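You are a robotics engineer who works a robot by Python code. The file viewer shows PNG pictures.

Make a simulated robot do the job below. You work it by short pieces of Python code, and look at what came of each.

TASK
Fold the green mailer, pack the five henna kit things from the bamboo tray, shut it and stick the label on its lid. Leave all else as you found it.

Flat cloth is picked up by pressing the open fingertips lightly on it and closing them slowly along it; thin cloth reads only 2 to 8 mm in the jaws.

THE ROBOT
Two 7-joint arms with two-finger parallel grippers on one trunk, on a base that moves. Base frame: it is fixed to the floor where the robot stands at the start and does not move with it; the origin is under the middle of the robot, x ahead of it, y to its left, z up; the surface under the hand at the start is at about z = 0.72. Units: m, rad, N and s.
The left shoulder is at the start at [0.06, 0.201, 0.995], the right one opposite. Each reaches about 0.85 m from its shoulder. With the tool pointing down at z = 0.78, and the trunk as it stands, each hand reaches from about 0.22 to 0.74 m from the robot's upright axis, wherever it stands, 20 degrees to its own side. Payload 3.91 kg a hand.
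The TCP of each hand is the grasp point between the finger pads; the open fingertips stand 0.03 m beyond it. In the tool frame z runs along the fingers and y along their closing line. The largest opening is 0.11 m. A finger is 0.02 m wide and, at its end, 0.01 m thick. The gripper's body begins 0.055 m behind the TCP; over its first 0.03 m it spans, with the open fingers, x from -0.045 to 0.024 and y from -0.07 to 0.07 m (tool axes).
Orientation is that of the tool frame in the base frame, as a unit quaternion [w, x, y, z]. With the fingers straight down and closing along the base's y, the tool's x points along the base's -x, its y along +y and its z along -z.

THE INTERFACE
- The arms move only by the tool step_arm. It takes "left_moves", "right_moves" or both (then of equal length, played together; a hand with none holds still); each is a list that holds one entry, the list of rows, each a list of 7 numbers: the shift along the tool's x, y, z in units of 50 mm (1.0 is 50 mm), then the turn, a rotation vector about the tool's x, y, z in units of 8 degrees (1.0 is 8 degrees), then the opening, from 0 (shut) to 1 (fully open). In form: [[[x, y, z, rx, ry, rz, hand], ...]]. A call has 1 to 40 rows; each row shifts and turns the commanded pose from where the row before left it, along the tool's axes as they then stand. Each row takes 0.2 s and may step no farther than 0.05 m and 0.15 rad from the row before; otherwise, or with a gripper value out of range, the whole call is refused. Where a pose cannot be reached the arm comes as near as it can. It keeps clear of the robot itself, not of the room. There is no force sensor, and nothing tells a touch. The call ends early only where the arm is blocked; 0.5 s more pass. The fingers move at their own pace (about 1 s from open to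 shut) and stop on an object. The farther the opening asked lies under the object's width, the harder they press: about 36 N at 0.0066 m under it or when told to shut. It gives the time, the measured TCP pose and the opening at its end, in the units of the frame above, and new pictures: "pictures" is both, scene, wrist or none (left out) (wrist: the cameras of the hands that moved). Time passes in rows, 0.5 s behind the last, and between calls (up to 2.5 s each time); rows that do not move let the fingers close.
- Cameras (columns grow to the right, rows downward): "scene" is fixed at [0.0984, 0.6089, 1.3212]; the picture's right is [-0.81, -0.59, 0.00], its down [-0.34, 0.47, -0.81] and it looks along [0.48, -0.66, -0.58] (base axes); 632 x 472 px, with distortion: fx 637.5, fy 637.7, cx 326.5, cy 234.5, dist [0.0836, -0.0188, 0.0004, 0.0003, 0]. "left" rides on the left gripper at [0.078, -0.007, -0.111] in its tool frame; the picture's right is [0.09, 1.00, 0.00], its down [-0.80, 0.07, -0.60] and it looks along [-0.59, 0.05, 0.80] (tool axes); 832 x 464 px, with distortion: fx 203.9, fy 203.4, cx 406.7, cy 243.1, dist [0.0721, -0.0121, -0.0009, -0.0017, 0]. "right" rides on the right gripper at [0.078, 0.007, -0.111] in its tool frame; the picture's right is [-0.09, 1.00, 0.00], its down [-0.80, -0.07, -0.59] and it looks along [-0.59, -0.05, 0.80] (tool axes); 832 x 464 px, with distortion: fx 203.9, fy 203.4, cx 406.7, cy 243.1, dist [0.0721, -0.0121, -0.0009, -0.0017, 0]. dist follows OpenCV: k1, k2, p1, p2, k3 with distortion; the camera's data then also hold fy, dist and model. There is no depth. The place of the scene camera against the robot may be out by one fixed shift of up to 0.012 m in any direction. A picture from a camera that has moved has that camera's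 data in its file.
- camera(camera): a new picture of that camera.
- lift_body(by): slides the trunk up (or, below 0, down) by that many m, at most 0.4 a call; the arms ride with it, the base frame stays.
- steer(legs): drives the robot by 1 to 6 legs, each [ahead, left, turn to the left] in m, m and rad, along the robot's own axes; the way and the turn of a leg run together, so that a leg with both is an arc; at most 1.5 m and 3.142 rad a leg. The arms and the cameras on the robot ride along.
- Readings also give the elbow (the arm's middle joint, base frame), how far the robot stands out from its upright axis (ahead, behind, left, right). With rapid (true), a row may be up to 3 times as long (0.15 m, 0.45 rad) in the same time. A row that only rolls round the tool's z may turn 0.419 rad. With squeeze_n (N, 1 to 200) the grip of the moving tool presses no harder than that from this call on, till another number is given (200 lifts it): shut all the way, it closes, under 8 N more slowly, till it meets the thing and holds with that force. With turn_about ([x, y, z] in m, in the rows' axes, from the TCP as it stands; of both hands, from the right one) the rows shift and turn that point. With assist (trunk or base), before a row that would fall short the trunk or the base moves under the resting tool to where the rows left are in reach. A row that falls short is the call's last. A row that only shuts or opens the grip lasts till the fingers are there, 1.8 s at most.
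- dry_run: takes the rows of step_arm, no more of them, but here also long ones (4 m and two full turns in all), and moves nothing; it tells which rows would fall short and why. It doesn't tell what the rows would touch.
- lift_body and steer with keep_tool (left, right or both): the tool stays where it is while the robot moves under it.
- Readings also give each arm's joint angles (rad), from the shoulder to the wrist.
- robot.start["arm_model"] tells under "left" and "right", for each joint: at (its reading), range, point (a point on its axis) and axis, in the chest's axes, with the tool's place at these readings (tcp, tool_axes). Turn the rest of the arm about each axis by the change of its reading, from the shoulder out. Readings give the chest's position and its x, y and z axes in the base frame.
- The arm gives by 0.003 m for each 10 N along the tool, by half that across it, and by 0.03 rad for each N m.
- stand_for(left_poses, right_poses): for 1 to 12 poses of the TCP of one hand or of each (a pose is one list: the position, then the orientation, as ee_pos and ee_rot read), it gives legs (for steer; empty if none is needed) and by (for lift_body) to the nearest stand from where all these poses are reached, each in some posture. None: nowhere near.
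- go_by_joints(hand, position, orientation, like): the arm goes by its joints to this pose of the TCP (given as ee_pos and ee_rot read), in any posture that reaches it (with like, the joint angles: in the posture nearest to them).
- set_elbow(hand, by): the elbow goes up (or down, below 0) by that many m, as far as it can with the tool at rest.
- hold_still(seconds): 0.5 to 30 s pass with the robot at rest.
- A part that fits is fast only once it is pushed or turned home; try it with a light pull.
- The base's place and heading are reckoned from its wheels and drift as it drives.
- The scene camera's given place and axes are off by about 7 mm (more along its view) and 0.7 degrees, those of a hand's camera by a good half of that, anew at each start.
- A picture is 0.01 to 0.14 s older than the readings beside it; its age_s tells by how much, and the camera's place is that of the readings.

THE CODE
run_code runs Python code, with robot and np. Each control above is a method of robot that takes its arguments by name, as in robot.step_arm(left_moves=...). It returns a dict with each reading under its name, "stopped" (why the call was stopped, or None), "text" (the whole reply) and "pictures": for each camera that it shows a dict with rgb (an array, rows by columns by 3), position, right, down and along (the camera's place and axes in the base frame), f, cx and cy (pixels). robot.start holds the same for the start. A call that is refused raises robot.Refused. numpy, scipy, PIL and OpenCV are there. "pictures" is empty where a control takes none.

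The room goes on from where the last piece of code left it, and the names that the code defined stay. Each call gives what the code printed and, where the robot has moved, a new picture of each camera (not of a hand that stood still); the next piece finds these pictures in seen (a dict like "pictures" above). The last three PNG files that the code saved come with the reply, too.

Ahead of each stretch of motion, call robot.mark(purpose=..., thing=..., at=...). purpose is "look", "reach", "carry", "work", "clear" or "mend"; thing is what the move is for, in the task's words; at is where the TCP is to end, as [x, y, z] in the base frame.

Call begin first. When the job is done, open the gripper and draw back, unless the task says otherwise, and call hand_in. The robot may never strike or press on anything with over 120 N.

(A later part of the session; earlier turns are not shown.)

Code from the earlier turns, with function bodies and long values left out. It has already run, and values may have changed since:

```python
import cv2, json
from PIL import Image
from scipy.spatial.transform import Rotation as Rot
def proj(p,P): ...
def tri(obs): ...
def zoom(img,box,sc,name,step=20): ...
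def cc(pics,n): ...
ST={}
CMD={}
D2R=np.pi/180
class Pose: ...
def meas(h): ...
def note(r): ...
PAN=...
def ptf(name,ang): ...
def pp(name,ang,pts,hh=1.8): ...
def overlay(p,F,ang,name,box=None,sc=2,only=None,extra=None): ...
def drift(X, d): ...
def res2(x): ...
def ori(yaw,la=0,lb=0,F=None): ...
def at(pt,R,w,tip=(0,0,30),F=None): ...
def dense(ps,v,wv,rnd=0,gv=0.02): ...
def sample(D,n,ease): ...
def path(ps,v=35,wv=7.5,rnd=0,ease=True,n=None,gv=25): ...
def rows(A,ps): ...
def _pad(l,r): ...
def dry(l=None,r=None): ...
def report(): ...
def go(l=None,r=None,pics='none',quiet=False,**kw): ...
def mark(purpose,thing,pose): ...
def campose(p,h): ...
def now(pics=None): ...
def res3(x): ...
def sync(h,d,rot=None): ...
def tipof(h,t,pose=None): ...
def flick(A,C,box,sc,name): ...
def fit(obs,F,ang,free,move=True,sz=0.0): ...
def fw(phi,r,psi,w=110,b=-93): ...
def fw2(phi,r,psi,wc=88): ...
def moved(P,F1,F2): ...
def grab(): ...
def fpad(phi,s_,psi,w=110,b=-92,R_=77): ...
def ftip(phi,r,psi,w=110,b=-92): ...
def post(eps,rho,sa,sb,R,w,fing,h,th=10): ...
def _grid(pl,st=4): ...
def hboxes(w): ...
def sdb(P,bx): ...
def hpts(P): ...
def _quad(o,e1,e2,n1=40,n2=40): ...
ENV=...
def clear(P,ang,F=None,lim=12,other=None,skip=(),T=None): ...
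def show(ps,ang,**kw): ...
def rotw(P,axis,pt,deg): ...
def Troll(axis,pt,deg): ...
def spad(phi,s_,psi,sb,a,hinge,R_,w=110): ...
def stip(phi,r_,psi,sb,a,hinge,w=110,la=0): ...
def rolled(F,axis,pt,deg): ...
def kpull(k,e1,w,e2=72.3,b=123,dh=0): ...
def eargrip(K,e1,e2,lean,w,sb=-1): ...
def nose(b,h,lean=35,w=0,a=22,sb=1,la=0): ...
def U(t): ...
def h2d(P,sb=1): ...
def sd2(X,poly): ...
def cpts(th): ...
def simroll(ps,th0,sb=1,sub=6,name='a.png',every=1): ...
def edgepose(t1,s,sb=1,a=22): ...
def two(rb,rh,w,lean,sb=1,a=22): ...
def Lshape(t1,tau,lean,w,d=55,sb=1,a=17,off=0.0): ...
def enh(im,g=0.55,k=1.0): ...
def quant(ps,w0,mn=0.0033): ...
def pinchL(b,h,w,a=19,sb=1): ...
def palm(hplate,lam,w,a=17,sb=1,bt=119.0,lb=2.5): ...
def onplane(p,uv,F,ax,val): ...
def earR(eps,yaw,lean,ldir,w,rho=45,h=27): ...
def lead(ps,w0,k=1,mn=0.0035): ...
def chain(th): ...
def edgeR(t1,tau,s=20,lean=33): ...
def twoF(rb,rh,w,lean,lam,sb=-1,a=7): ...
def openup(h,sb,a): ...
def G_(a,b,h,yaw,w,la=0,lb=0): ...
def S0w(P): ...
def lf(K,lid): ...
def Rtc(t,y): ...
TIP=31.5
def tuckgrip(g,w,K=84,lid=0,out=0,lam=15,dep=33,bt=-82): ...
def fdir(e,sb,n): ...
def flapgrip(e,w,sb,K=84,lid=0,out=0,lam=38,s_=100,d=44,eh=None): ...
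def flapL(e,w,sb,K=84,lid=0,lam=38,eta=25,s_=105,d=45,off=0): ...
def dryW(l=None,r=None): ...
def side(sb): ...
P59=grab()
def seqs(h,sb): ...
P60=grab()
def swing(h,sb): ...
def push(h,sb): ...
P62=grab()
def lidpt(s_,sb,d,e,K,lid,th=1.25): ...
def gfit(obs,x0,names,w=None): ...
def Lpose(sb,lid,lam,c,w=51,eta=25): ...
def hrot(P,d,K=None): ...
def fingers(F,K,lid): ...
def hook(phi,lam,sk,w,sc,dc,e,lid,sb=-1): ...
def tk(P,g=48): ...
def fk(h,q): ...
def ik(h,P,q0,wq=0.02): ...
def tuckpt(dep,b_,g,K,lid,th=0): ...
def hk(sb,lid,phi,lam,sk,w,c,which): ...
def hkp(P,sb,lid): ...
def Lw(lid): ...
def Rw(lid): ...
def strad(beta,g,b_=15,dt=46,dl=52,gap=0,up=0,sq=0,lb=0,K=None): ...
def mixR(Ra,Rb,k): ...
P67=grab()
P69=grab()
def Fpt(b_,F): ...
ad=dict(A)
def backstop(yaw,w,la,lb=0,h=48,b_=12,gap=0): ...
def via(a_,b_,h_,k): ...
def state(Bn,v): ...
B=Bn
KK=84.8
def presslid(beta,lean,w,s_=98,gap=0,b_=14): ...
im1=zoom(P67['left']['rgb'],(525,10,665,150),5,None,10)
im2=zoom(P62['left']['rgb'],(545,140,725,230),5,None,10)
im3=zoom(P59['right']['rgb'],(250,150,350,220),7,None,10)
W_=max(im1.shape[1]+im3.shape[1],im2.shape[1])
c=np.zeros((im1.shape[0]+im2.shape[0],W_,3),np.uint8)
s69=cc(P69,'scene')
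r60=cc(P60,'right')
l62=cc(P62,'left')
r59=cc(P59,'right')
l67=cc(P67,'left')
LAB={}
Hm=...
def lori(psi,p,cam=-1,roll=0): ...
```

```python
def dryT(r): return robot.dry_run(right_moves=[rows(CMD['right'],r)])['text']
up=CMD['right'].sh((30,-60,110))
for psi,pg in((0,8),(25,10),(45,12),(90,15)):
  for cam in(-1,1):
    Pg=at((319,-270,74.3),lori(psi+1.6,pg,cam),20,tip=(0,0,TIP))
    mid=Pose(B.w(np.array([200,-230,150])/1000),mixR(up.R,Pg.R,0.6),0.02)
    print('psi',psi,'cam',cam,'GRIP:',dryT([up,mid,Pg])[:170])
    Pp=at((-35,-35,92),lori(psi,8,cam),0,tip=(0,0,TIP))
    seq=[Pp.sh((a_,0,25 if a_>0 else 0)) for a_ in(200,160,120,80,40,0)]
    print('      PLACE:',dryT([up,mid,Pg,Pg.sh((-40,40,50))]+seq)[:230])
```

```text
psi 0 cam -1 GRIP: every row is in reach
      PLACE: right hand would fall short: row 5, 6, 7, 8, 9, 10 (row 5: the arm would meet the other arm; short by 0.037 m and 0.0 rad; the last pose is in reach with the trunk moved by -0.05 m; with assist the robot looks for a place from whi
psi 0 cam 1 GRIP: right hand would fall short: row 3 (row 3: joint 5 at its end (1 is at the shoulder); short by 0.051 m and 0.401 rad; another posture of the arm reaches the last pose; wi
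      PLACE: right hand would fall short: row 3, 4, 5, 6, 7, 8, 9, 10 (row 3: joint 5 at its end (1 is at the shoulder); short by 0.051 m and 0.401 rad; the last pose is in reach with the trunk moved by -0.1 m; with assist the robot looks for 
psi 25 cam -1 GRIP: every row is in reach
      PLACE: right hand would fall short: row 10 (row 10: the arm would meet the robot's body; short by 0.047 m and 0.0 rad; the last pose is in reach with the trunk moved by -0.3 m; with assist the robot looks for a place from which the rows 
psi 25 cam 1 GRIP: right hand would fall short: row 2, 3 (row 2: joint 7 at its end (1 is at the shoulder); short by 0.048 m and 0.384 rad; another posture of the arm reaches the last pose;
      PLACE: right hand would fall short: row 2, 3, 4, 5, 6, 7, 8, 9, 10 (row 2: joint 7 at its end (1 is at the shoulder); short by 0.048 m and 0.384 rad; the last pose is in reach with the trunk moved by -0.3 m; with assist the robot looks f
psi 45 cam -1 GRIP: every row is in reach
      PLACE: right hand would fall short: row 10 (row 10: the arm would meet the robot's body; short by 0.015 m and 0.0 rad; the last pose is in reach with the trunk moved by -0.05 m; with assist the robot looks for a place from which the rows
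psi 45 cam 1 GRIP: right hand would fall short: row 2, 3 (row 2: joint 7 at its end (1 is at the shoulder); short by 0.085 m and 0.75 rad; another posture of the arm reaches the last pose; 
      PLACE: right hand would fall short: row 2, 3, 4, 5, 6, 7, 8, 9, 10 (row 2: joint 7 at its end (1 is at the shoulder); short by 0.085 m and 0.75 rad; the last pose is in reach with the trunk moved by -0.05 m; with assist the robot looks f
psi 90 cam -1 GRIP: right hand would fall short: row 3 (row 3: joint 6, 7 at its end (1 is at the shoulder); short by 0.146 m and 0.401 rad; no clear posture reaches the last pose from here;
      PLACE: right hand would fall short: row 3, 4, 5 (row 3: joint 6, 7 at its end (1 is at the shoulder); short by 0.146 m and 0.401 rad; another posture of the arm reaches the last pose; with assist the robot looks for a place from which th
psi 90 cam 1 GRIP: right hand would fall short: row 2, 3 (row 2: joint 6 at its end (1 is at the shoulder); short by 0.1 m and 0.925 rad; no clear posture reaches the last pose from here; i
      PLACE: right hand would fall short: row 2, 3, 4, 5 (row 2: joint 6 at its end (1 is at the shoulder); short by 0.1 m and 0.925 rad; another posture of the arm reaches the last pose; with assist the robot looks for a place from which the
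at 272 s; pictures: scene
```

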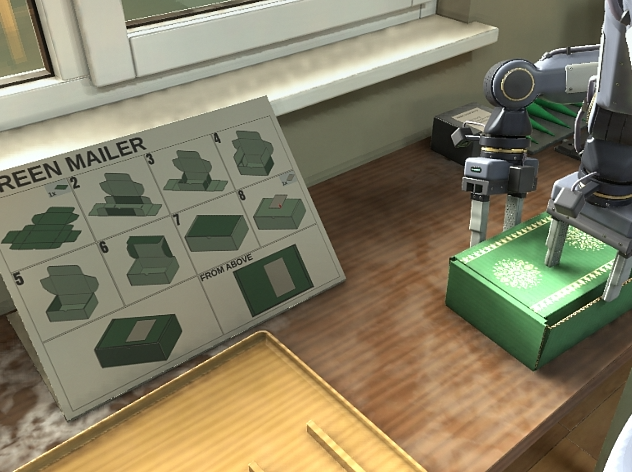

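```python
Lpark=at((150,170,190),ori(-90),40)
def dryLR(l,r):
    n=max(len(l),len(r)); l=l+[l[-1]]*(n-len(l)); r=r+[r[-1]]*(n-len(r))
    return robot.dry_run(left_moves=[rows(CMD['left'],l)],right_moves=[rows(CMD['right'],r)])['text']
for psi in (0,10,20):
    Pg=at((319,-265,74.3),lori(psi+1.6,7,-1),20,tip=(0,0,TIP)); mid=Pose(B.w(np.array([200,-230,150])/1000),mixR(up.R,Pg.R,0.6),0.02)
    Pp=at((-35,-25,92),lori(psi,7,-1),0,tip=(0,0,TIP)); offs=(160,130,110,90,70,50,30,10)
    print(psi,offs,'->',dryLR([CMD['left'].sh((0,0,60)),Lpark],[up,mid,Pg,Pg.sh((-40,40,50))]+[Pp.sh((a_,0,0)) for a_ in offs])[:150])
```

```text
0 (160, 130, 110, 90, 70, 50, 30, 10) -> right hand would fall short: row 8, 9, 10, 11, 12 (row 8: the arm would meet the robot's body; short by 0.006 m and 0.0 rad; the last pose is in reach
10 (160, 130, 110, 90, 70, 50, 30, 10) -> right hand would fall short: row 5, 6, 7, 8, 9, 10, 11, 12 (row 5: joint 2, 5 at its end (1 is at the shoulder); short by 0.21 m and 0.035 rad; the la
20 (160, 130, 110, 90, 70, 50, 30, 10) -> right hand would fall short: row 9, 10, 11, 12 (row 9: the arm would meet the robot's body; short by 0.007 m and 0.0 rad; the last pose is in reach wi
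at 272 s; pictures: scene
```

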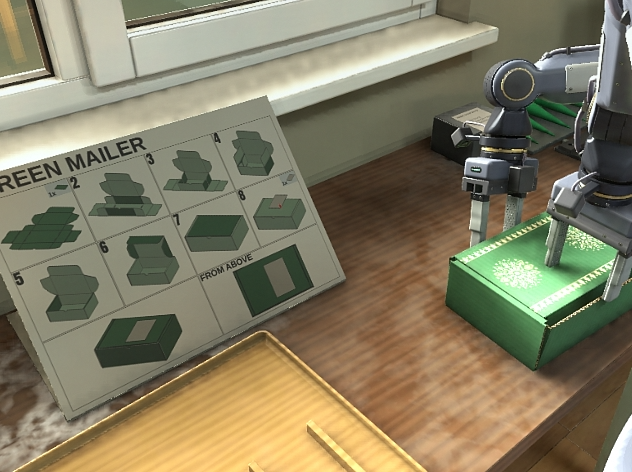

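```python
PG=7
def lgrip(w,out=0,psi=0,p=PG,b_=-261.5,a_=319,h_=74.2): 
    R=lori(psi+1.6,p,-1); P=at((a_,b_,h_),R,w,tip=(0,0,TIP-8*0)); return Pose(P.p-B.R@np.array([np.cos(1.6*D2R),np.sin(1.6*D2R),0])*out/1000,R,P.w)
Ra=CMD['right'].R; Pg=lgrip(24,45)
print('turn',np.degrees(Rot.from_matrix(Ra.T@Pg.R).magnitude()))
def viaR(a_,b_,h_,k,w): return at((a_,b_,h_),mixR(Ra,Pg.R,k),w,tip=(0,0,TIP))
wp=[CMD['right'],viaR(125,5,75,0.04,62),viaR(170,-60,120,0.25,55),viaR(215,-190,125,0.65,40),viaR(250,-258,88,0.95,26),Pg]
pth=path(wp,v=42,wv=8.2,rnd=0.6); q=np.array(ST['right_joint angles'])
for Q in pth:
    q,e=ik('right',Q,q); pts=fk('right',q)[2]
    print(np.round(B.l(Q.pt([0,0,TIP/1000]))*1000),np.round(q,2),'elbow',np.round(B.l(pts[3])*1000),'wrist',np.round(B.l(pts[5])*1000),clear(Q,ad,lim=25,other=meas('left')))
dry(r=pth)
print('other postures at the grip:')
for q0_ in([0,0.9,0,1.6,0,-0.8,-1.5],[0.5,0.8,0.5,1.6,-1,-0.8,0],[0.5,0.8,0.5,1.6,2,0.8,-2],[0.5,0.8,0.5,1.6,-2,0.8,2],[0.7,1.0,0.9,1.6,1,-0.8,-2]):
    q,e=ik('right',lgrip(20),np.array(q0_,float)); print(np.round(q,2),round(e,3),np.round(B.l(fk('right',q)[2][3])*1000))
```

```text
turn 117.12678072507109
[103.   9.  59.] [ 0.31  1.36  1.12  1.31 -1.07  1.44 -2.28] elbow [ -34. -296.  307.] wrist [162. -55. 279.] K/tip+ 9.5; lid/tip- 11.8
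[128.  -4.  79.] [ 0.34  1.32  1.15  1.3  -1.07  1.4  -2.28] elbow [ -41. -310.  315.] wrist [170. -81. 299.] 
[145. -23.  95.] [ 0.43  1.27  1.19  1.35 -1.08  1.32 -2.24] elbow [ -57. -337.  321.] wrist [ 162. -115.  312.] 
[159. -44. 108.] [ 0.51  1.23  1.22  1.41 -1.1   1.23 -2.19] elbow [ -75. -362.  326.] wrist [ 151. -146.  321.] 
[171. -64. 118.] [ 0.6   1.2   1.25  1.47 -1.13  1.12 -2.14] elbow [ -94. -385.  327.] wrist [ 137. -175.  324.] 
[179. -85. 120.] [ 0.7   1.18  1.27  1.55 -1.17  1.   -2.08] elbow [-115. -407.  326.] wrist [ 120. -201.  317.] 
[ 187. -105.  121.] [ 0.79  1.17  1.28  1.62 -1.23  0.88 -2.01] elbow [-137. -425.  322.] wrist [ 102. -225.  306.] 
[ 194. -126.  122.] [ 0.87  1.16  1.28  1.68 -1.3   0.74 -1.93] elbow [-158. -441.  320.] wrist [  84. -245.  294.] 
[ 202. -148.  123.] [ 0.95  1.15  1.27  1.73 -1.39  0.61 -1.83] elbow [-177. -453.  318.] wrist [  68. -263.  280.] 
[ 209. -170.  124.] [ 1.01  1.15  1.25  1.77 -1.54  0.48 -1.67] elbow [-194. -462.  315.] wrist [  53. -278.  265.] 
[ 216. -190.  122.] [ 1.08  1.22  1.28  1.8  -1.81  0.44 -1.44] elbow [-209. -471.  287.] wrist [  41. -288.  246.] 
[ 224. -206.  116.] [ 1.15  1.39  1.37  1.82 -2.12  0.49 -1.27] elbow [-222. -474.  228.] wrist [  31. -291.  222.] 
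[ 232. -220.  108.] [ 1.2   1.57  1.45  1.83 -2.37  0.54 -1.17] elbow [-234. -463.  167.] wrist [  24. -291.  196.] 
[ 240. -235.  100.] [ 1.23  1.74  1.51  1.83 -2.58  0.56 -1.11] elbow [-246. -441.  112.] wrist [  20. -288.  169.] 
[ 249. -250.   91.] [ 1.25  1.92  1.58  1.8  -2.77  0.55 -1.08] elbow [-254. -410.   63.] wrist [  20. -283.  142.] 
[ 264. -259.   80.] [ 1.22  2.06  1.66  1.73 -2.86  0.51 -1.11] elbow [-251. -375.   29.] wrist [  32. -281.  119.] table 21.8
[ 274. -263.   74.] [ 1.2   2.06  1.66  1.68 -2.86  0.47 -1.09] elbow [-246. -374.   30.] wrist [  42. -285.  111.] table 13.8
dry(17 rows): right hand would fall short: row 16, 17 (row 16: joint 2, 5 at its end (1 is at the shoulder); short by 0.005 m and 0.035 rad; another posture of the arm reaches the last pose; with assist the robot looks for a place from which the rows are in reach)
other postures at the grip:
[ 0.17  1.15 -0.2   1.52 -0.36 -1.02 -1.58] 0.0 [ -44. -275.  387.]
[ 0.17  1.14 -0.19  1.52 -0.37 -1.02 -1.58] 0.001 [ -45. -275.  387.]
[ 0.63  1.2   0.47  1.52 -0.5  -0.83 -2.1 ] 0.001 [ -98. -390.  325.]
[-0.45  2.04 -1.67  1.52 -2.86  1.09  2.94] 0.003 [-61.  -1. 175.]
[ 0.67  1.23  0.54  1.52 -0.51 -0.8  -2.17] 0.001 [-105. -399.  314.]
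at 272 s; pictures: scene
```

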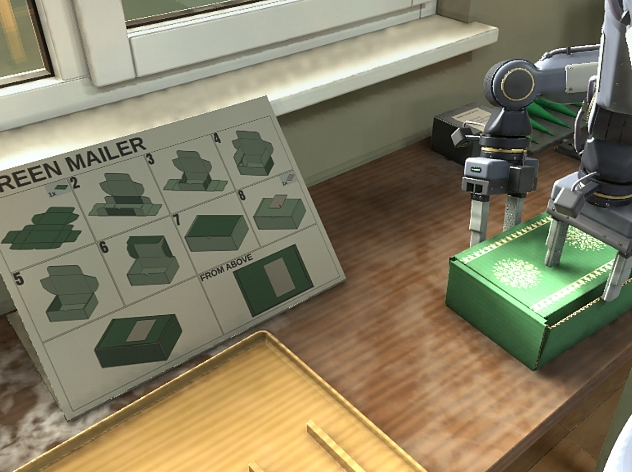

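```python
P1_=viaR(150,-35,110,0.14,50); P2_=lgrip(26,58).sh((0,0,14))
q=np.array(ST['right_joint angles'])
for k in(0.3,0.6,1): q,e=ik('right',Pose(CMD['right'].p*(1-k)+P1_.p*k,mixR(Ra,P1_.R,k),0),q)
q1=q; q2,e=ik('right',P2_,np.array([0.45,1.1,0.25,1.65,-0.45,-0.9,-1.9])); print(np.round(q1,2),np.round(q2,2),e)
Lup=CMD['left'].sh((0,40,60))
for k in np.linspace(0,1,11):
    p,R,pts=fk('right',q1*(1-k)+q2*k); Q=Pose(p,R,0.05)
    print(np.round(B.l(Q.pt([0,0,TIP/1000]))*1000),'elbow',np.round(B.l(pts[3])*1000),'wrist',np.round(B.l(pts[5])*1000),clear(Q,ad,lim=45,other=meas('left')))
q=q2
for Q in [lgrip(20,30),lgrip(0,0),lgrip(0,30).sh((0,0,25)),lgrip(0,60).sh((0,100,50)),at((95,-19,120),lori(0,7),0,tip=(0,0,TIP)),at((95,-19,92),lori(0,7),0,tip=(0,0,TIP)),at((65,-19,98),lori(0,7),0,tip=(0,0,TIP))]:
    q,e=ik('right',Q,q); pts=fk('right',q)[2]; print(np.round(q,2),round(e,3),'elbow',np.round(B.l(pts[3])*1000),'wrist',np.round(B.l(pts[5])*1000))
```

```text
[ 0.44  1.25  1.21  1.34 -1.06  1.34 -2.25] [ 0.52  1.04  0.22  1.76 -0.47 -1.03 -1.94] 4.680915579406226e-05
[150. -35. 110.] elbow [ -62. -342.  328.] wrist [ 165. -128.  327.] 
[167. -16.  95.] elbow [ -65. -345.  334.] wrist [ 158. -130.  302.] 
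[186.  -5.  82.] elbow [ -68. -348.  340.] wrist [ 150. -135.  276.] lid/body 44.9
[204.  -2.  73.] elbow [ -72. -351.  345.] wrist [ 141. -144.  251.] K/body 34.9; lid/body 35.0
[223. -10.  66.] elbow [ -76. -354.  351.] wrist [ 130. -156.  227.] K/body 32.4; eKR/body 39.3; oR/body 41.2; sR/body 42.0; iR/body 42.1; lid/body 32.5; dR/body 37.0; table 39.2
[242. -28.  61.] elbow [ -79. -357.  357.] wrist [ 118. -170.  203.] K/body 25.6; eKR/body 28.4; oR/body 33.2; sR/body 35.3; iR/body 35.3; lid/body 25.7; dR/body 28.6; table 32.0
[258. -57.  59.] elbow [ -83. -360.  362.] wrist [ 103. -187.  182.] K/body 28.5; eKR/body 28.8; oR/body 34.3; sR/body 39.0; iR/body 38.8; lid/body 30.4; dR/body 32.9; table 27.7
[271. -97.  59.] elbow [ -87. -362.  368.] wrist [  87. -206.  162.] K/wrist 36.2; eKR/wrist 37.3; oR/wrist 37.7; sR/wrist 39.9; lid/wrist 41.6; dR/wrist 43.3; table 26.8
[ 277. -146.   64.] elbow [ -91. -365.  374.] wrist [  69. -226.  144.] table 25.5
[ 274. -203.   73.] elbow [ -95. -367.  379.] wrist [  49. -248.  129.] table 23.9
[ 261. -263.   88.] elbow [ -99. -369.  385.] wrist [  26. -270.  117.] table 27.8
[ 0.5   1.11  0.22  1.64 -0.47 -0.98 -1.92] 0.0 elbow [ -86. -362.  366.] wrist [  54. -269.  103.]
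[ 0.46  1.15  0.23  1.52 -0.46 -0.91 -1.9 ] 0.0 elbow [ -76. -353.  357.] wrist [  84. -268.  103.]
[ 0.48  1.05  0.23  1.67 -0.45 -0.95 -1.92] 0.0 elbow [ -94. -361.  387.] wrist [  54. -269.  128.]
[ 0.31  1.03  0.28  1.87 -0.17 -1.13 -2.11] 0.0 elbow [ -75. -318.  409.] wrist [  24. -170.  153.]
[-0.    1.28  0.43  2.26  0.17 -1.87 -2.27] 0.0 elbow [ -20. -210.  364.] wrist [-140.  -19.  149.]
[-0.    1.37  0.37  2.22  0.12 -1.9  -2.24] 0.0 elbow [ -13. -202.  339.] wrist [-140.  -19.  121.]
[-0.05  1.39  0.36  2.3   0.17 -2.01 -2.19] 0.0 elbow [ -11. -184.  339.] wrist [-170.  -19.  127.]
at 272 s; pictures: none, as the robot has not moved
```

```python
Lh=at((15,25,150),ori(-90),30,tip=(0,0,TIP))
P1_=viaR(155,-60,135,0.2,26); PSI=10; P2_=lgrip(26,62,psi=PSI,p=6,b_=-265).sh((0,-5,22))
q=np.array(ST['right_joint angles'])
for k in(0.3,0.6,1): q,e=ik('right',Pose(CMD['right'].p*(1-k)+P1_.p*k,mixR(Ra,P1_.R,k),0),q)
q1=q; q2,e=ik('right',P2_,np.array([0.5,1.05,0.25,1.7,-0.45,-0.95,-1.9])); print(np.round(q1,2),np.round(q2,2),e)
for k in np.linspace(0,1,6):
    p,R,pts=fk('right',q1*(1-k)+q2*k); Q=Pose(p,R,0.03); print(np.round(B.l(Q.pt([0,0,TIP/1000]))*1000),clear(Q,ad,lim=60,other=Lh))
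pl=path([CMD['left'],CMD['left'].sh((0,0,18)),Pose(CMD['left'].sh((20,3,48)).p,Lh.R,0.06),Lh],v=20,rnd=0.5,gv=14)
pr=path([CMD['right'],viaR(120,6,72,0.03,58),P1_],v=26,rnd=0.5,gv=10,n=len(pl))
pl=path([CMD['left'],CMD['left'].sh((0,0,18)),Pose(CMD['left'].sh((20,3,48)).p,Lh.R,0.06),Lh],v=20,rnd=0.5,gv=14,n=len(pr))
pl=quant(pl,0.076); pr=quant(pr,0.062)
print([clear(a_,ad,lim=20,other=b_,skip=tuple(PAN)) for a_,b_ in zip(pl,pr)])
mark('clear','lid of the green mailer',Lh)
go(l=pl,r=pr)
P74=grab()
cs,cl,cr=[cc(P74,n) for n in('scene','left','right')]
overlay(cs,B,ad,'o_scene.png',box=(430,190,632,385),sc=6,only=['lid','F'])
overlay(cl,B,ad,'o_left.png',box=(220,20,600,300),sc=3.4,only=['lid','F'])
```

```text
[ 0.54  1.18  1.27  1.42 -1.06  1.27 -2.21] [ 0.6   1.01  0.21  1.7  -0.82 -0.94 -1.72] 0.00020497973236407866
[155. -60. 135.] other/body 40.1
[199. -50.  99.] K/body 58.2; oR/body 59.8; lid/body 59.7
[238. -69.  74.] K/body 45.0; eKR/body 46.2; oR/body 49.1; sR/body 52.2; iR/body 55.1; lid/body 48.1; dR/body 50.6; table 55.4
[ 265. -115.   64.] K/body 59.4; eKR/body 59.5; table 41.6
[ 274. -186.   70.] table 31.2
[ 257. -272.   96.] rtray/wrist 53.3; table 34.1
['', '', '', '', '', '', '']
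t 273.6 rows 7
left tcp [ 14.   25.4 182.9] err [-1.   0.4  1.4] rot err [ 0.18 -0.14  0.48] w 30.0/30.0 [-0.482, 0.641, 0.127, 1.77, -0.45, 0.988, -0.618]
right tcp [154.3 -73.  162.4] err [ 0.4  0.7 -1. ] rot err [0.27 0.06 0.19] w 26.4/26.0 [0.548, 1.187, 1.278, 1.424, -1.068, 1.278, -2.201]
at 274 s; pictures: scene, right, left, o_scene.png, o_left.png
```

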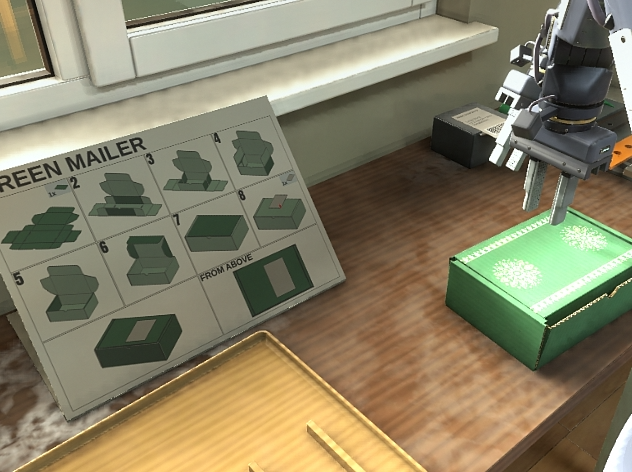

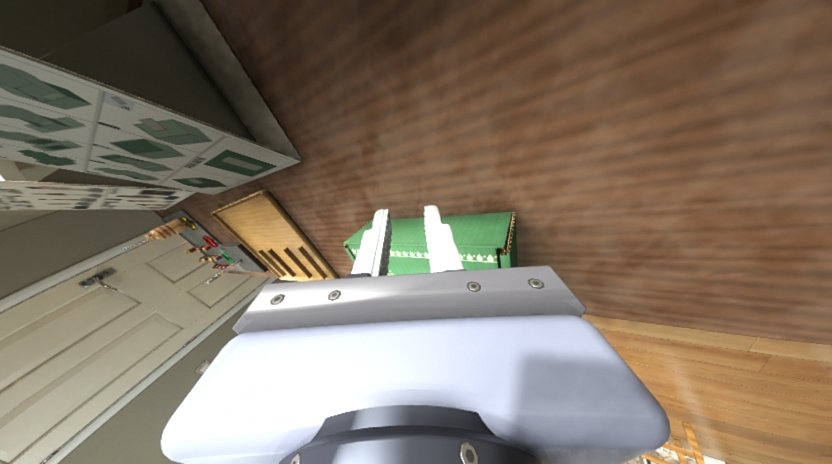

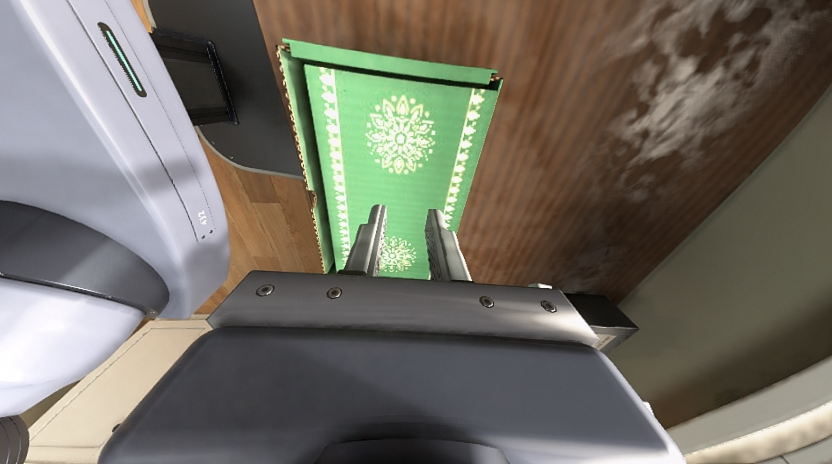

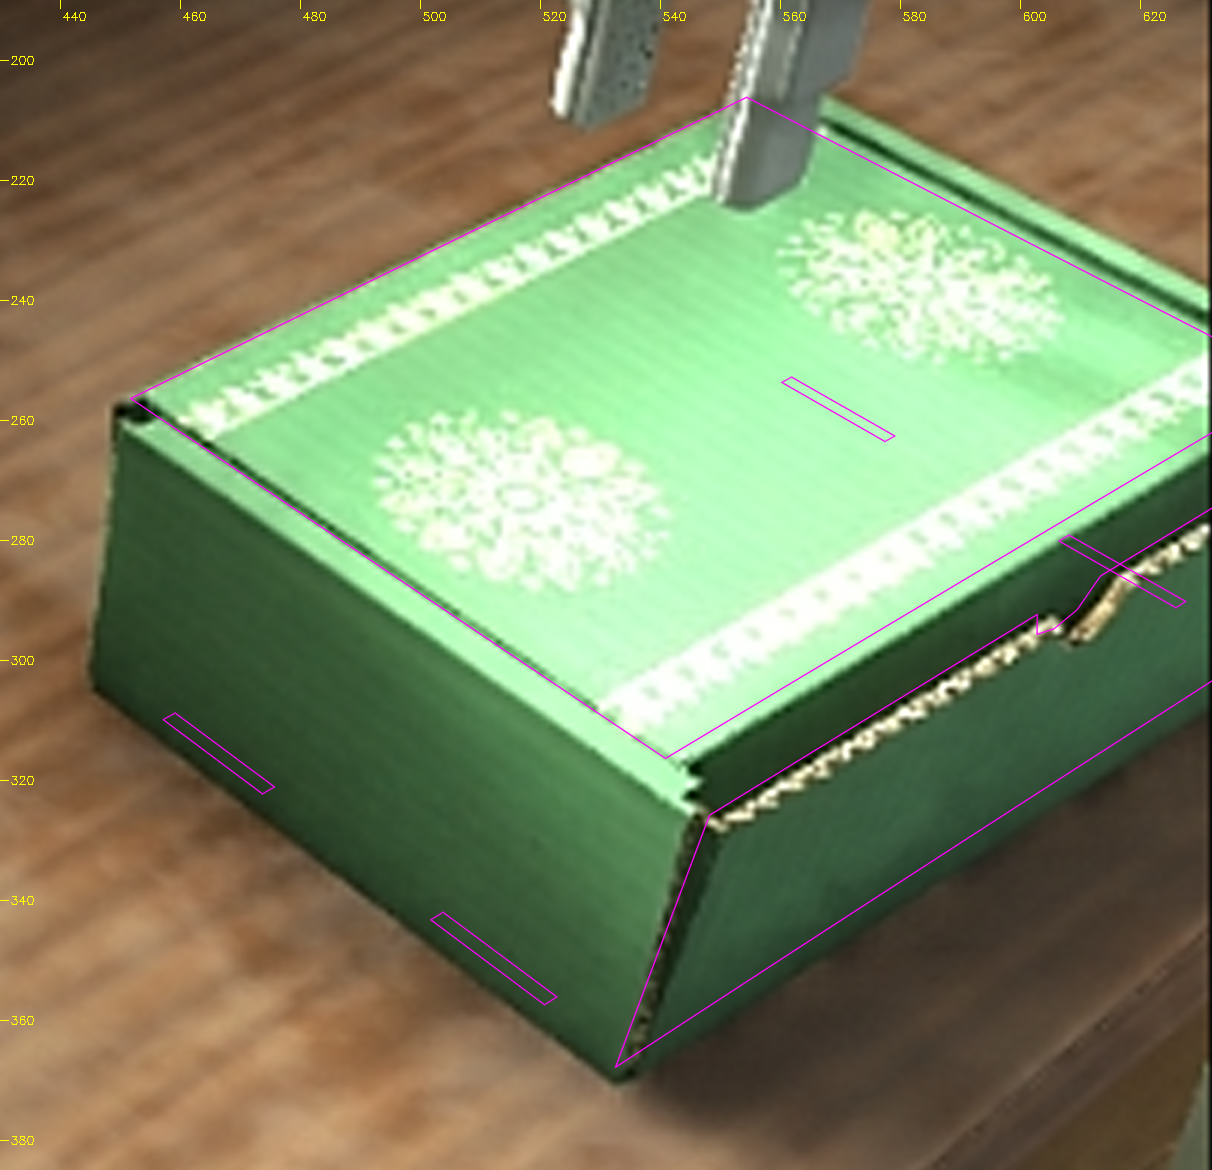

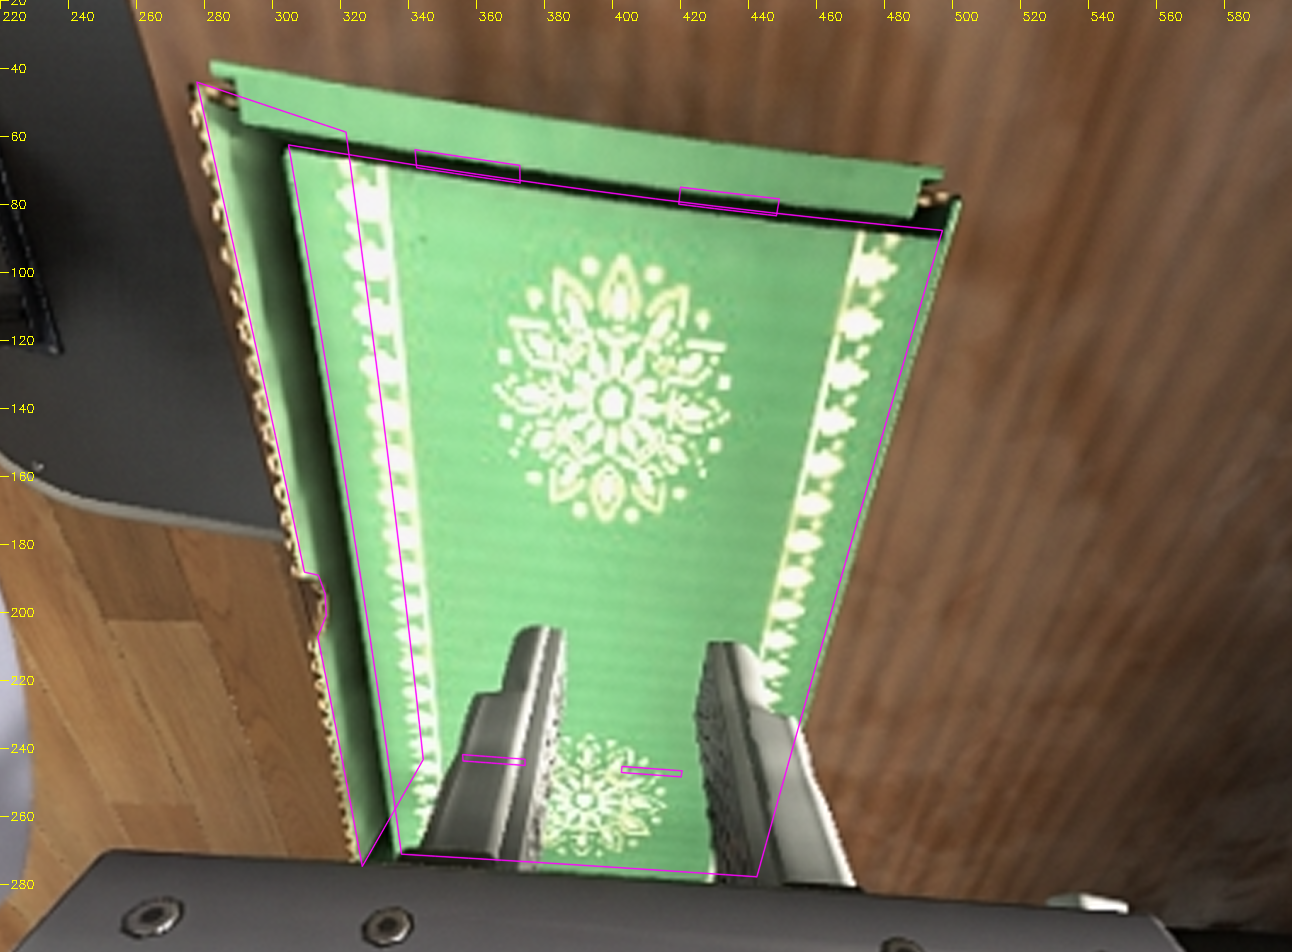

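```python
def qw(R): return np.roll(Rot.from_matrix(R).as_quat(),1).tolist()
mark('reach','label',P2_)
res=robot.go_by_joints(hand='right',position=P2_.p.tolist(),orientation=qw(P2_.R),like=[float(x) for x in q2])
note(res); CMD['right']=Pose(P2_.p,P2_.R,0.026); print(res['stopped'],ST['time']); report()
print('elbow',np.round(B.l(np.array(ST['right_elbow']))*1000))
P75=grab(); cs,cl,cr=[cc(P75,n) for n in('scene','left','right')]
im=zoom(P75['right']['rgb'],(300,80,540,300),5.5,None,10)
for k in('FL','FR','BL','BR','barL','dFL','dFR'):
    uv=(proj(cr,LAB[k])-[300,80])*5.5; cv2.circle(im,tuple(np.round(uv).astype(int).ravel().tolist()),5,(255,0,255),1)
Image.fromarray(im).save('z1.png')
Image.fromarray(zoom(P75['scene']['rgb'],(420,60,632,230),5.5,None,10)).save('z0.png')
```

```text
None 276.8
left tcp [ 15.4  26.  182.6] err [0.4 1.  1.1] rot err [ 0.28 -0.2   0.48] w 30.0/30.0 [-0.482, 0.646, 0.127, 1.772, -0.454, 0.979, -0.616]
right tcp [ 226.2 -277.    98.7] err [-0.1  1.  -0.8] rot err [-0.13  0.11  0.17] w 26.4/26.0 [0.618, 1.011, 0.227, 1.703, -0.824, -0.935, -1.737]
elbow [-124. -387.  388.]
at 277 s; pictures: scene, right, z1.png, z0.png
```

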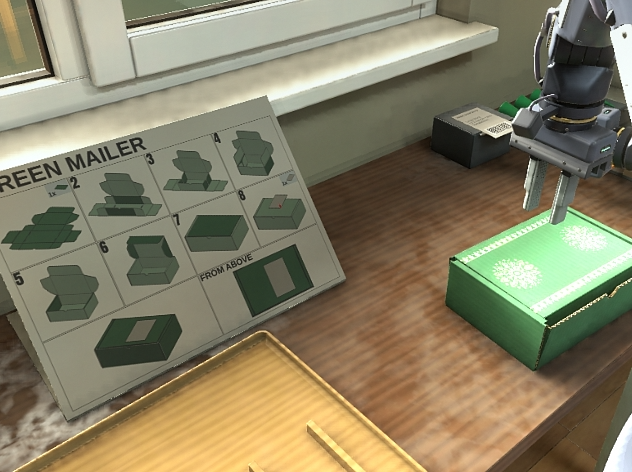

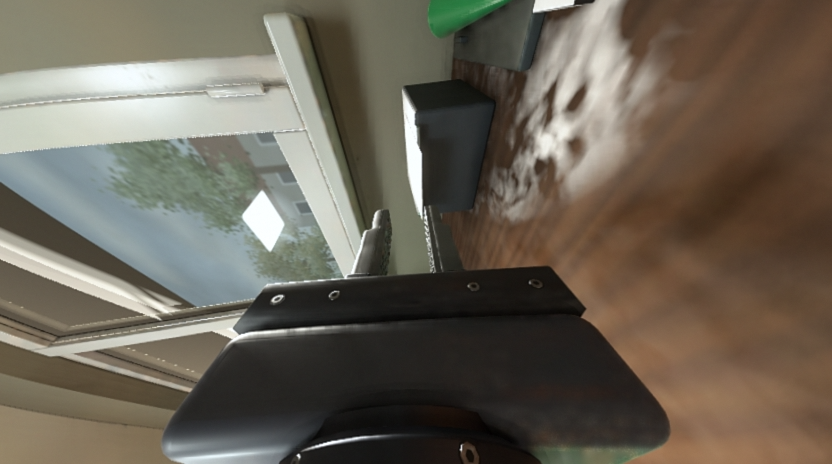

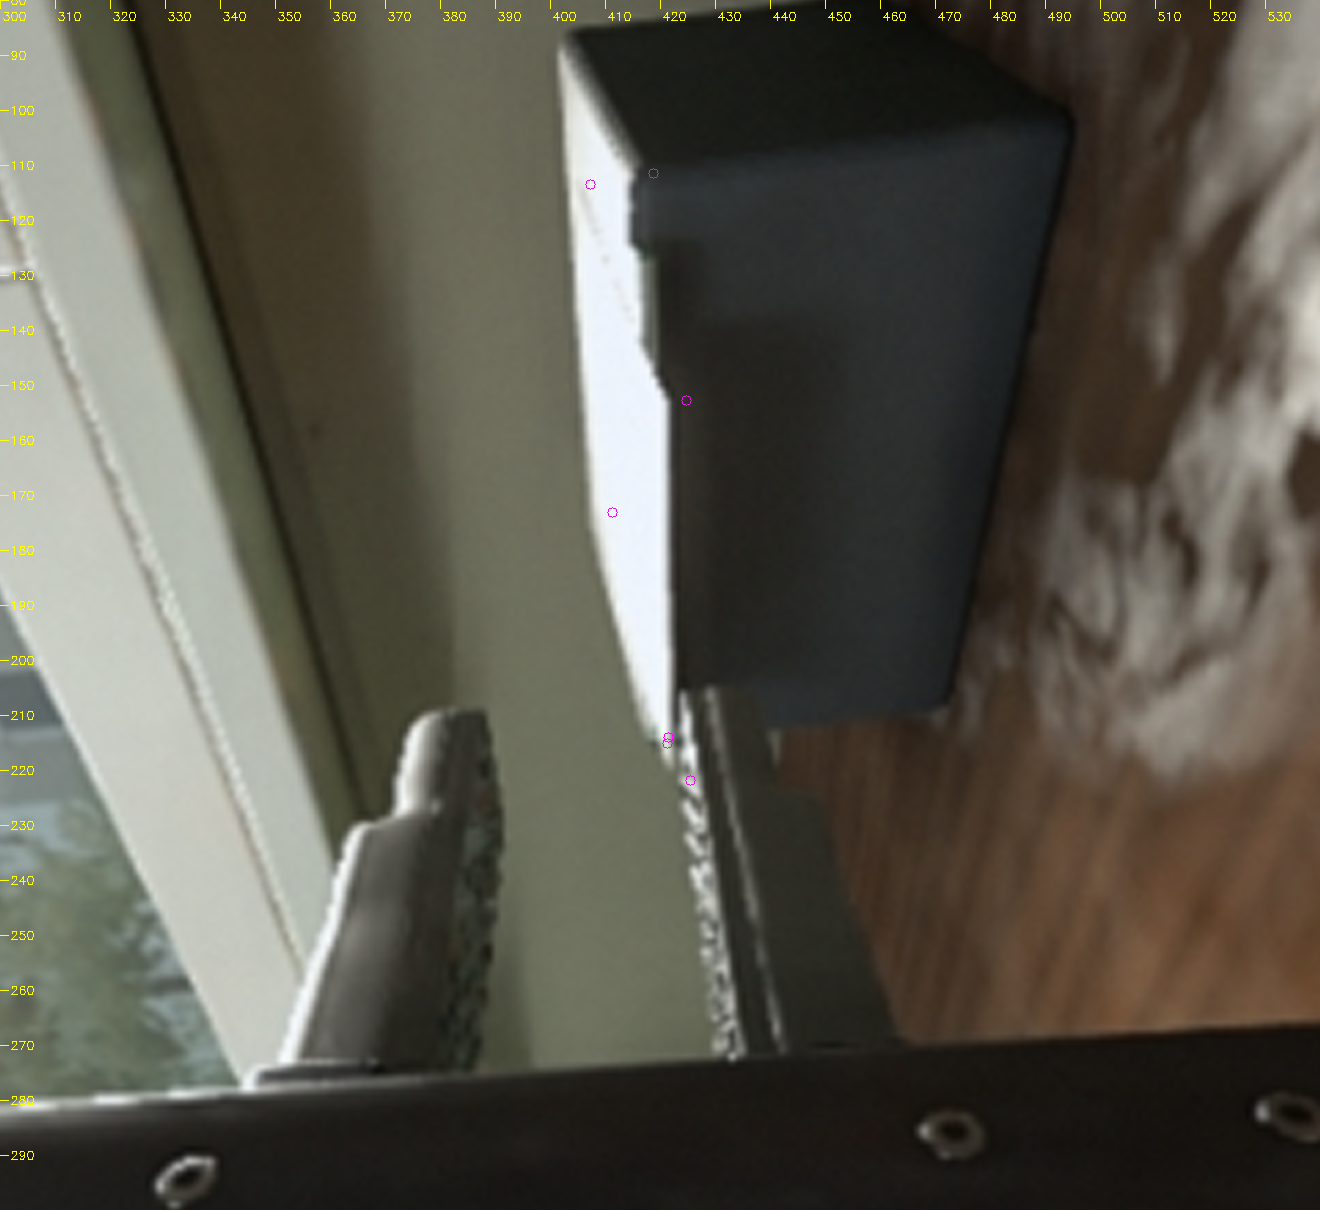

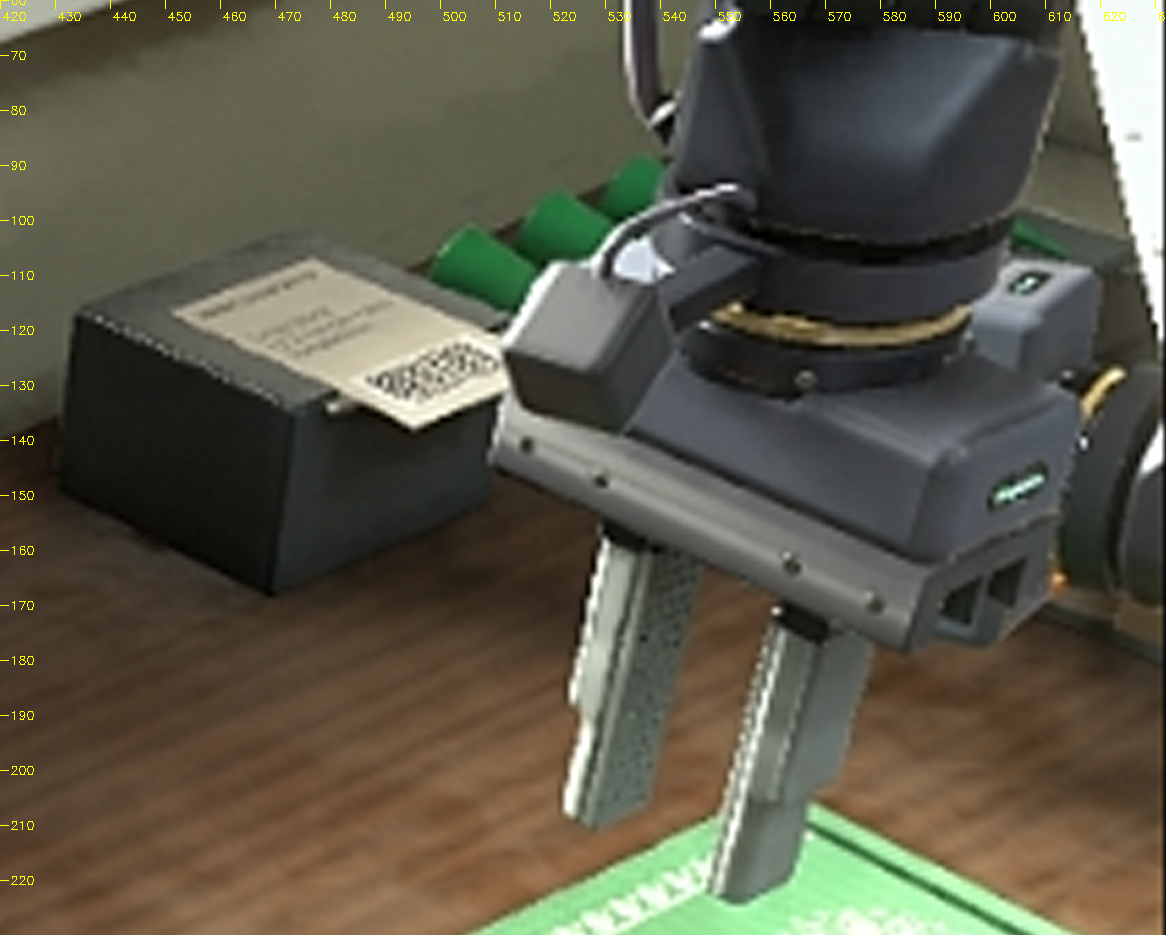

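```python
m=meas('right')
for y in(-1,1):
    for x in(10,-10): print(y,x,np.round(proj(cr,m.pt(np.array([x,y*m.w*500,TIP])/1000)),1), np.round(proj(cr,m.pt(np.array([x,y*m.w*500,30])/1000)),1))
for nm,uv,ax,val in(('FR',(421.5,153),0,306),('FL',(422,221),0,303),('dFR',(416,111),0,342),('dbottomR',(495,101),0,342),('dbottomL',(472,209),0,340)):
    print(nm,np.round(onplane(cr,uv,B,ax,val),1))
X,e=tri([(s69,(523,126.7)),(cr,(421.5,153))]); print(np.round(B.l(X)*1000,1),e)
print(np.round(B.l(hpts(m)).min(0)*1000,1))
```

```text
-1 10 [392.2 209.6] [392.1 210.5]
-1 -10 [395.4 231. ] [395.3 232. ]
1 10 [426.  206.9] [426.2 207.7]
1 -10 [426.8 228.6] [427.  229.6]
FR [ 306.  -300.    77.3]
FL [ 303.  -225.2   77.9]
dFR [ 342.  -320.3   75.9]
dbottomR [ 342.  -319.9    5. ]
dbottomL [ 340. -201.    4.]
[ 304.5 -299.9   75.8] [0.0018625204314234988, 0.0018625204314232629]
[ -25.5 -405.    34.9]
at 277 s; pictures: none, as the robot has not moved
```

```python
G0=lgrip(26,0,psi=PSI,p=6,b_=-264,a_=320,h_=74.8)
pr=path([CMD['right'],lgrip(26,30,psi=PSI,p=6,b_=-266,a_=320,h_=75.5),G0],v=18,rnd=0.5)
for Q in pr: print(np.round(B.l(Q.pt([0,0,TIP/1000]))*1000),clear(Q,ad,lim=30))
mark('reach','label',G0)
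go(r=pr)
P76=grab(); cs,cl,cr=[cc(P76,n) for n in('scene','left','right')]
Image.fromarray(zoom(enh(P76['right']['rgb']),(340,120,500,290),7,None,10)).save('z1.png')
Image.fromarray(zoom(P76['scene']['rgb'],(420,80,560,190),8,None,10)).save('z0.png')
```

```text
[ 262. -271.   93.] 
[ 274. -269.   86.] table 23.7
[ 286. -267.   79.] table 16.7
[ 300. -266.   76.] table 13.4
[ 314. -265.   75.] disp/tip+ 29.7; table 12.9
[ 320. -264.   75.] disp/tip+ 23.8; table 12.7
t 278.4 rows 6
left tcp [ 15.3  26.2 182.6] err [0.3 1.2 1.1] rot err [ 0.28 -0.2   0.48] w 30.0/30.0 [-0.483, 0.646, 0.127, 1.772, -0.454, 0.981, -0.614]
right tcp [ 289.6 -269.8   77.4] err [ 0.3  0.5 -0.7] rot err [-0.16  0.04  0.35] w 26.4/26.0 [0.538, 1.15, 0.23, 1.445, -0.827, -0.833, -1.672]
at 278 s; pictures: scene, right, z1.png, z0.png
```

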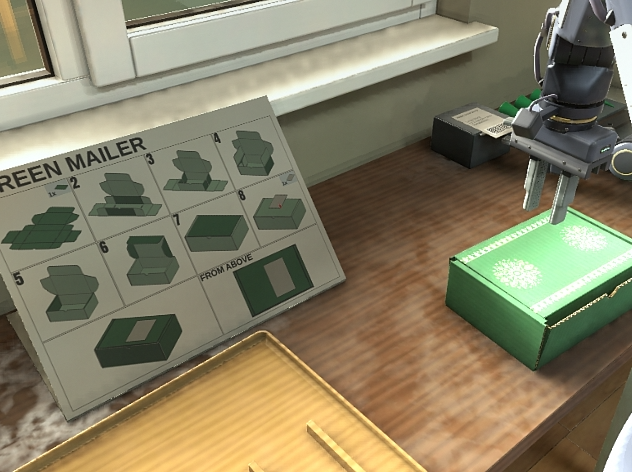

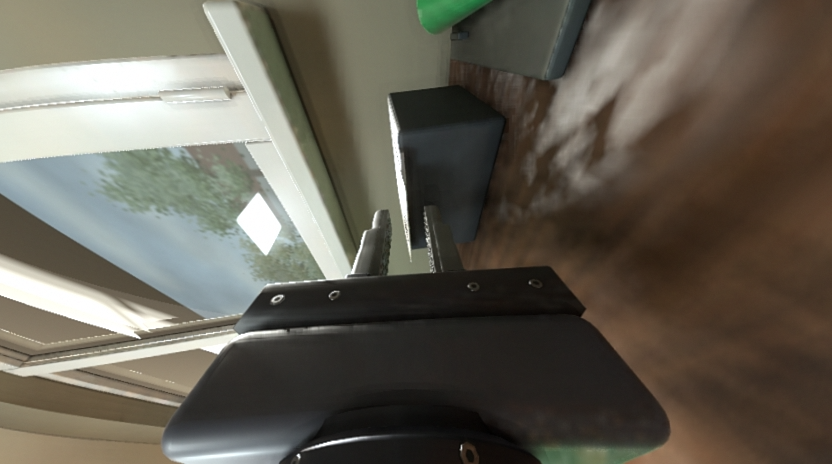

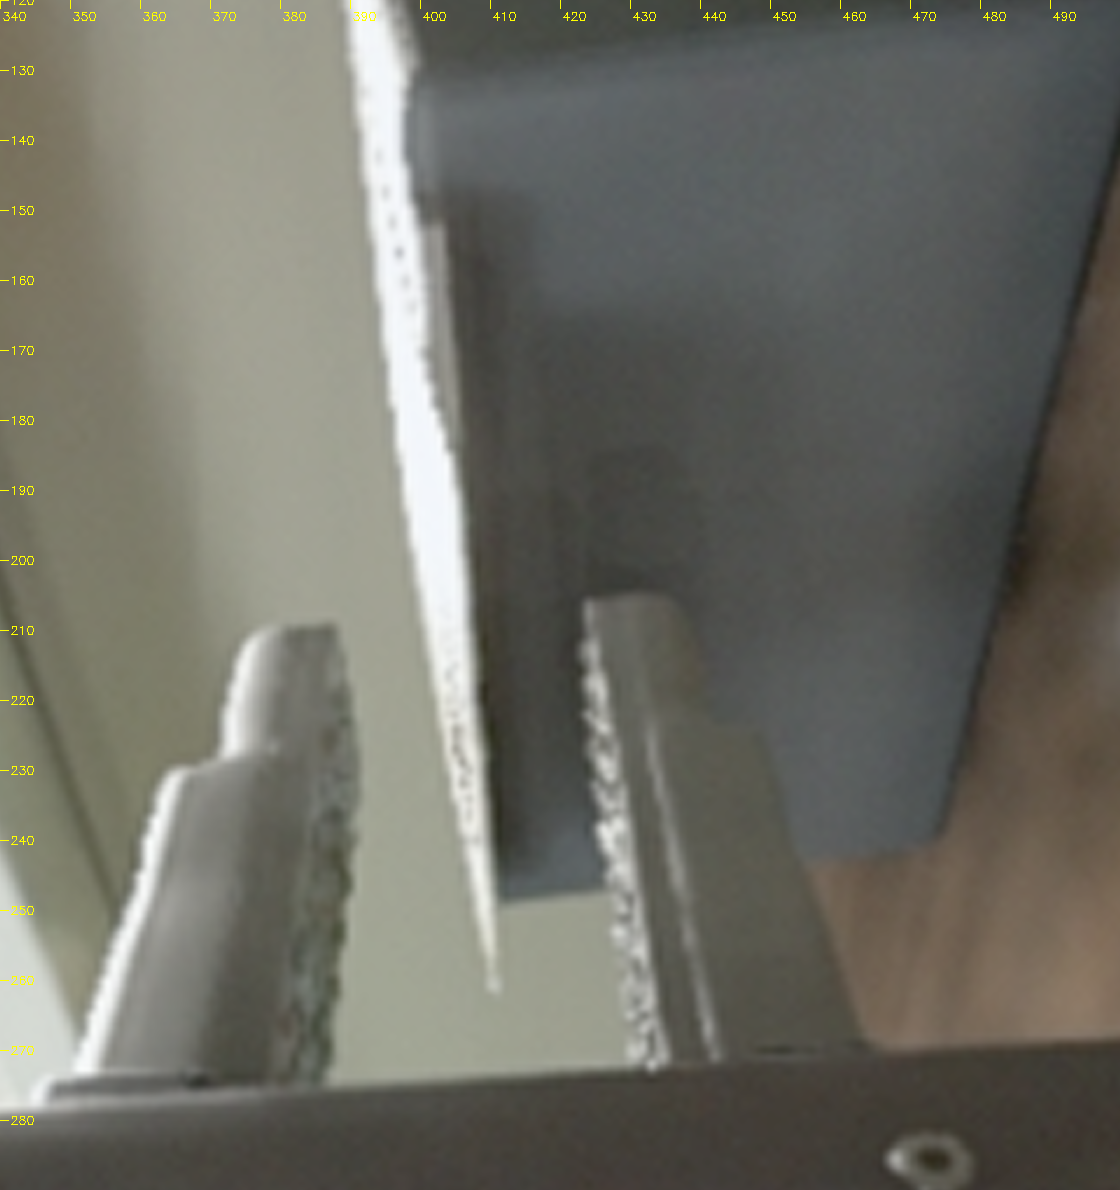

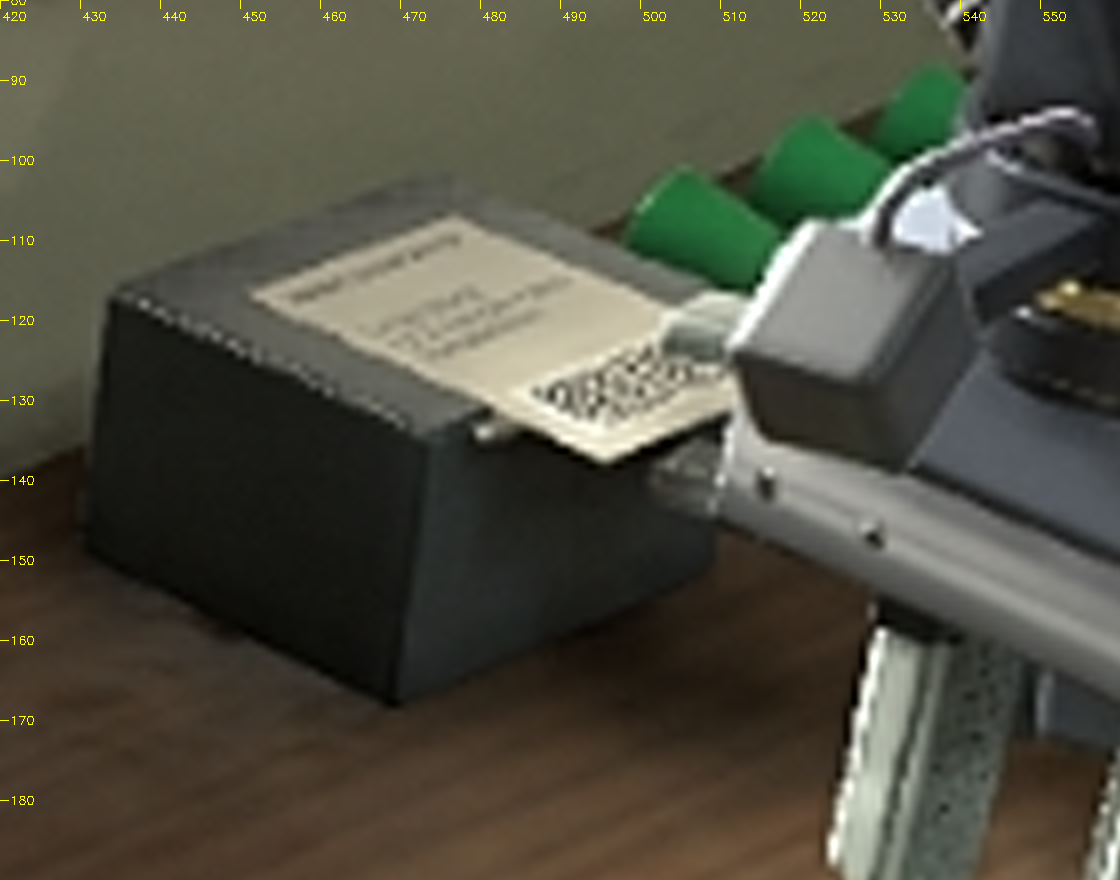

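```python
G1=Pose(G0.sh((0,0,0.8)).p,G0.R,0.0)
mark('reach','label',G1)
go(r=[Pose(G0.p,G0.R,0.012),G1,G1],quiet=True); report()
pr=[G1.sh(d) for d in((-1,0,2),(-3,0,6),(-7,0,12),(-13,0,19),(-20,0,25))]
mark('carry','label',pr[-1])
go(r=pr)
P77=grab(); cs,cl,cr=[cc(P77,n) for n in('scene','left','right')]
Image.fromarray(zoom(enh(P77['right']['rgb']),(330,60,530,290),5.5,None,10)).save('z1.png')
Image.fromarray(zoom(P77['scene']['rgb'],(420,80,560,190),8,None,10)).save('z0.png')
```

```text
left tcp [ 15.2  26.2 182.6] err [0.2 1.2 1.1] rot err [ 0.28 -0.2   0.48] w 30.0/30.0 [-0.482, 0.646, 0.126, 1.772, -0.454, 0.979, -0.616]
right tcp [ 290.3 -269.7   81.5] err [1.  0.6 2.6] rot err [ 0.28 -0.26 -0.42] w 0.0/0.0 [0.536, 1.147, 0.234, 1.45, -0.81, -0.84, -1.679]
t 281.0 rows 5
left tcp [ 15.3  26.2 182.6] err [0.3 1.2 1.1] rot err [ 0.18 -0.14  0.48] w 30.0/30.0 [-0.482, 0.646, 0.127, 1.772, -0.454, 0.981, -0.616]
right tcp [ 268.4 -270.7  104.1] err [-0.9 -0.4  0.2] rot err [-0.16  0.1  -0.28] w 0.1/0.0 [0.545, 1.052, 0.23, 1.571, -0.78, -0.853, -1.703]
at 281 s; pictures: scene, right, z1.png, z0.png
```

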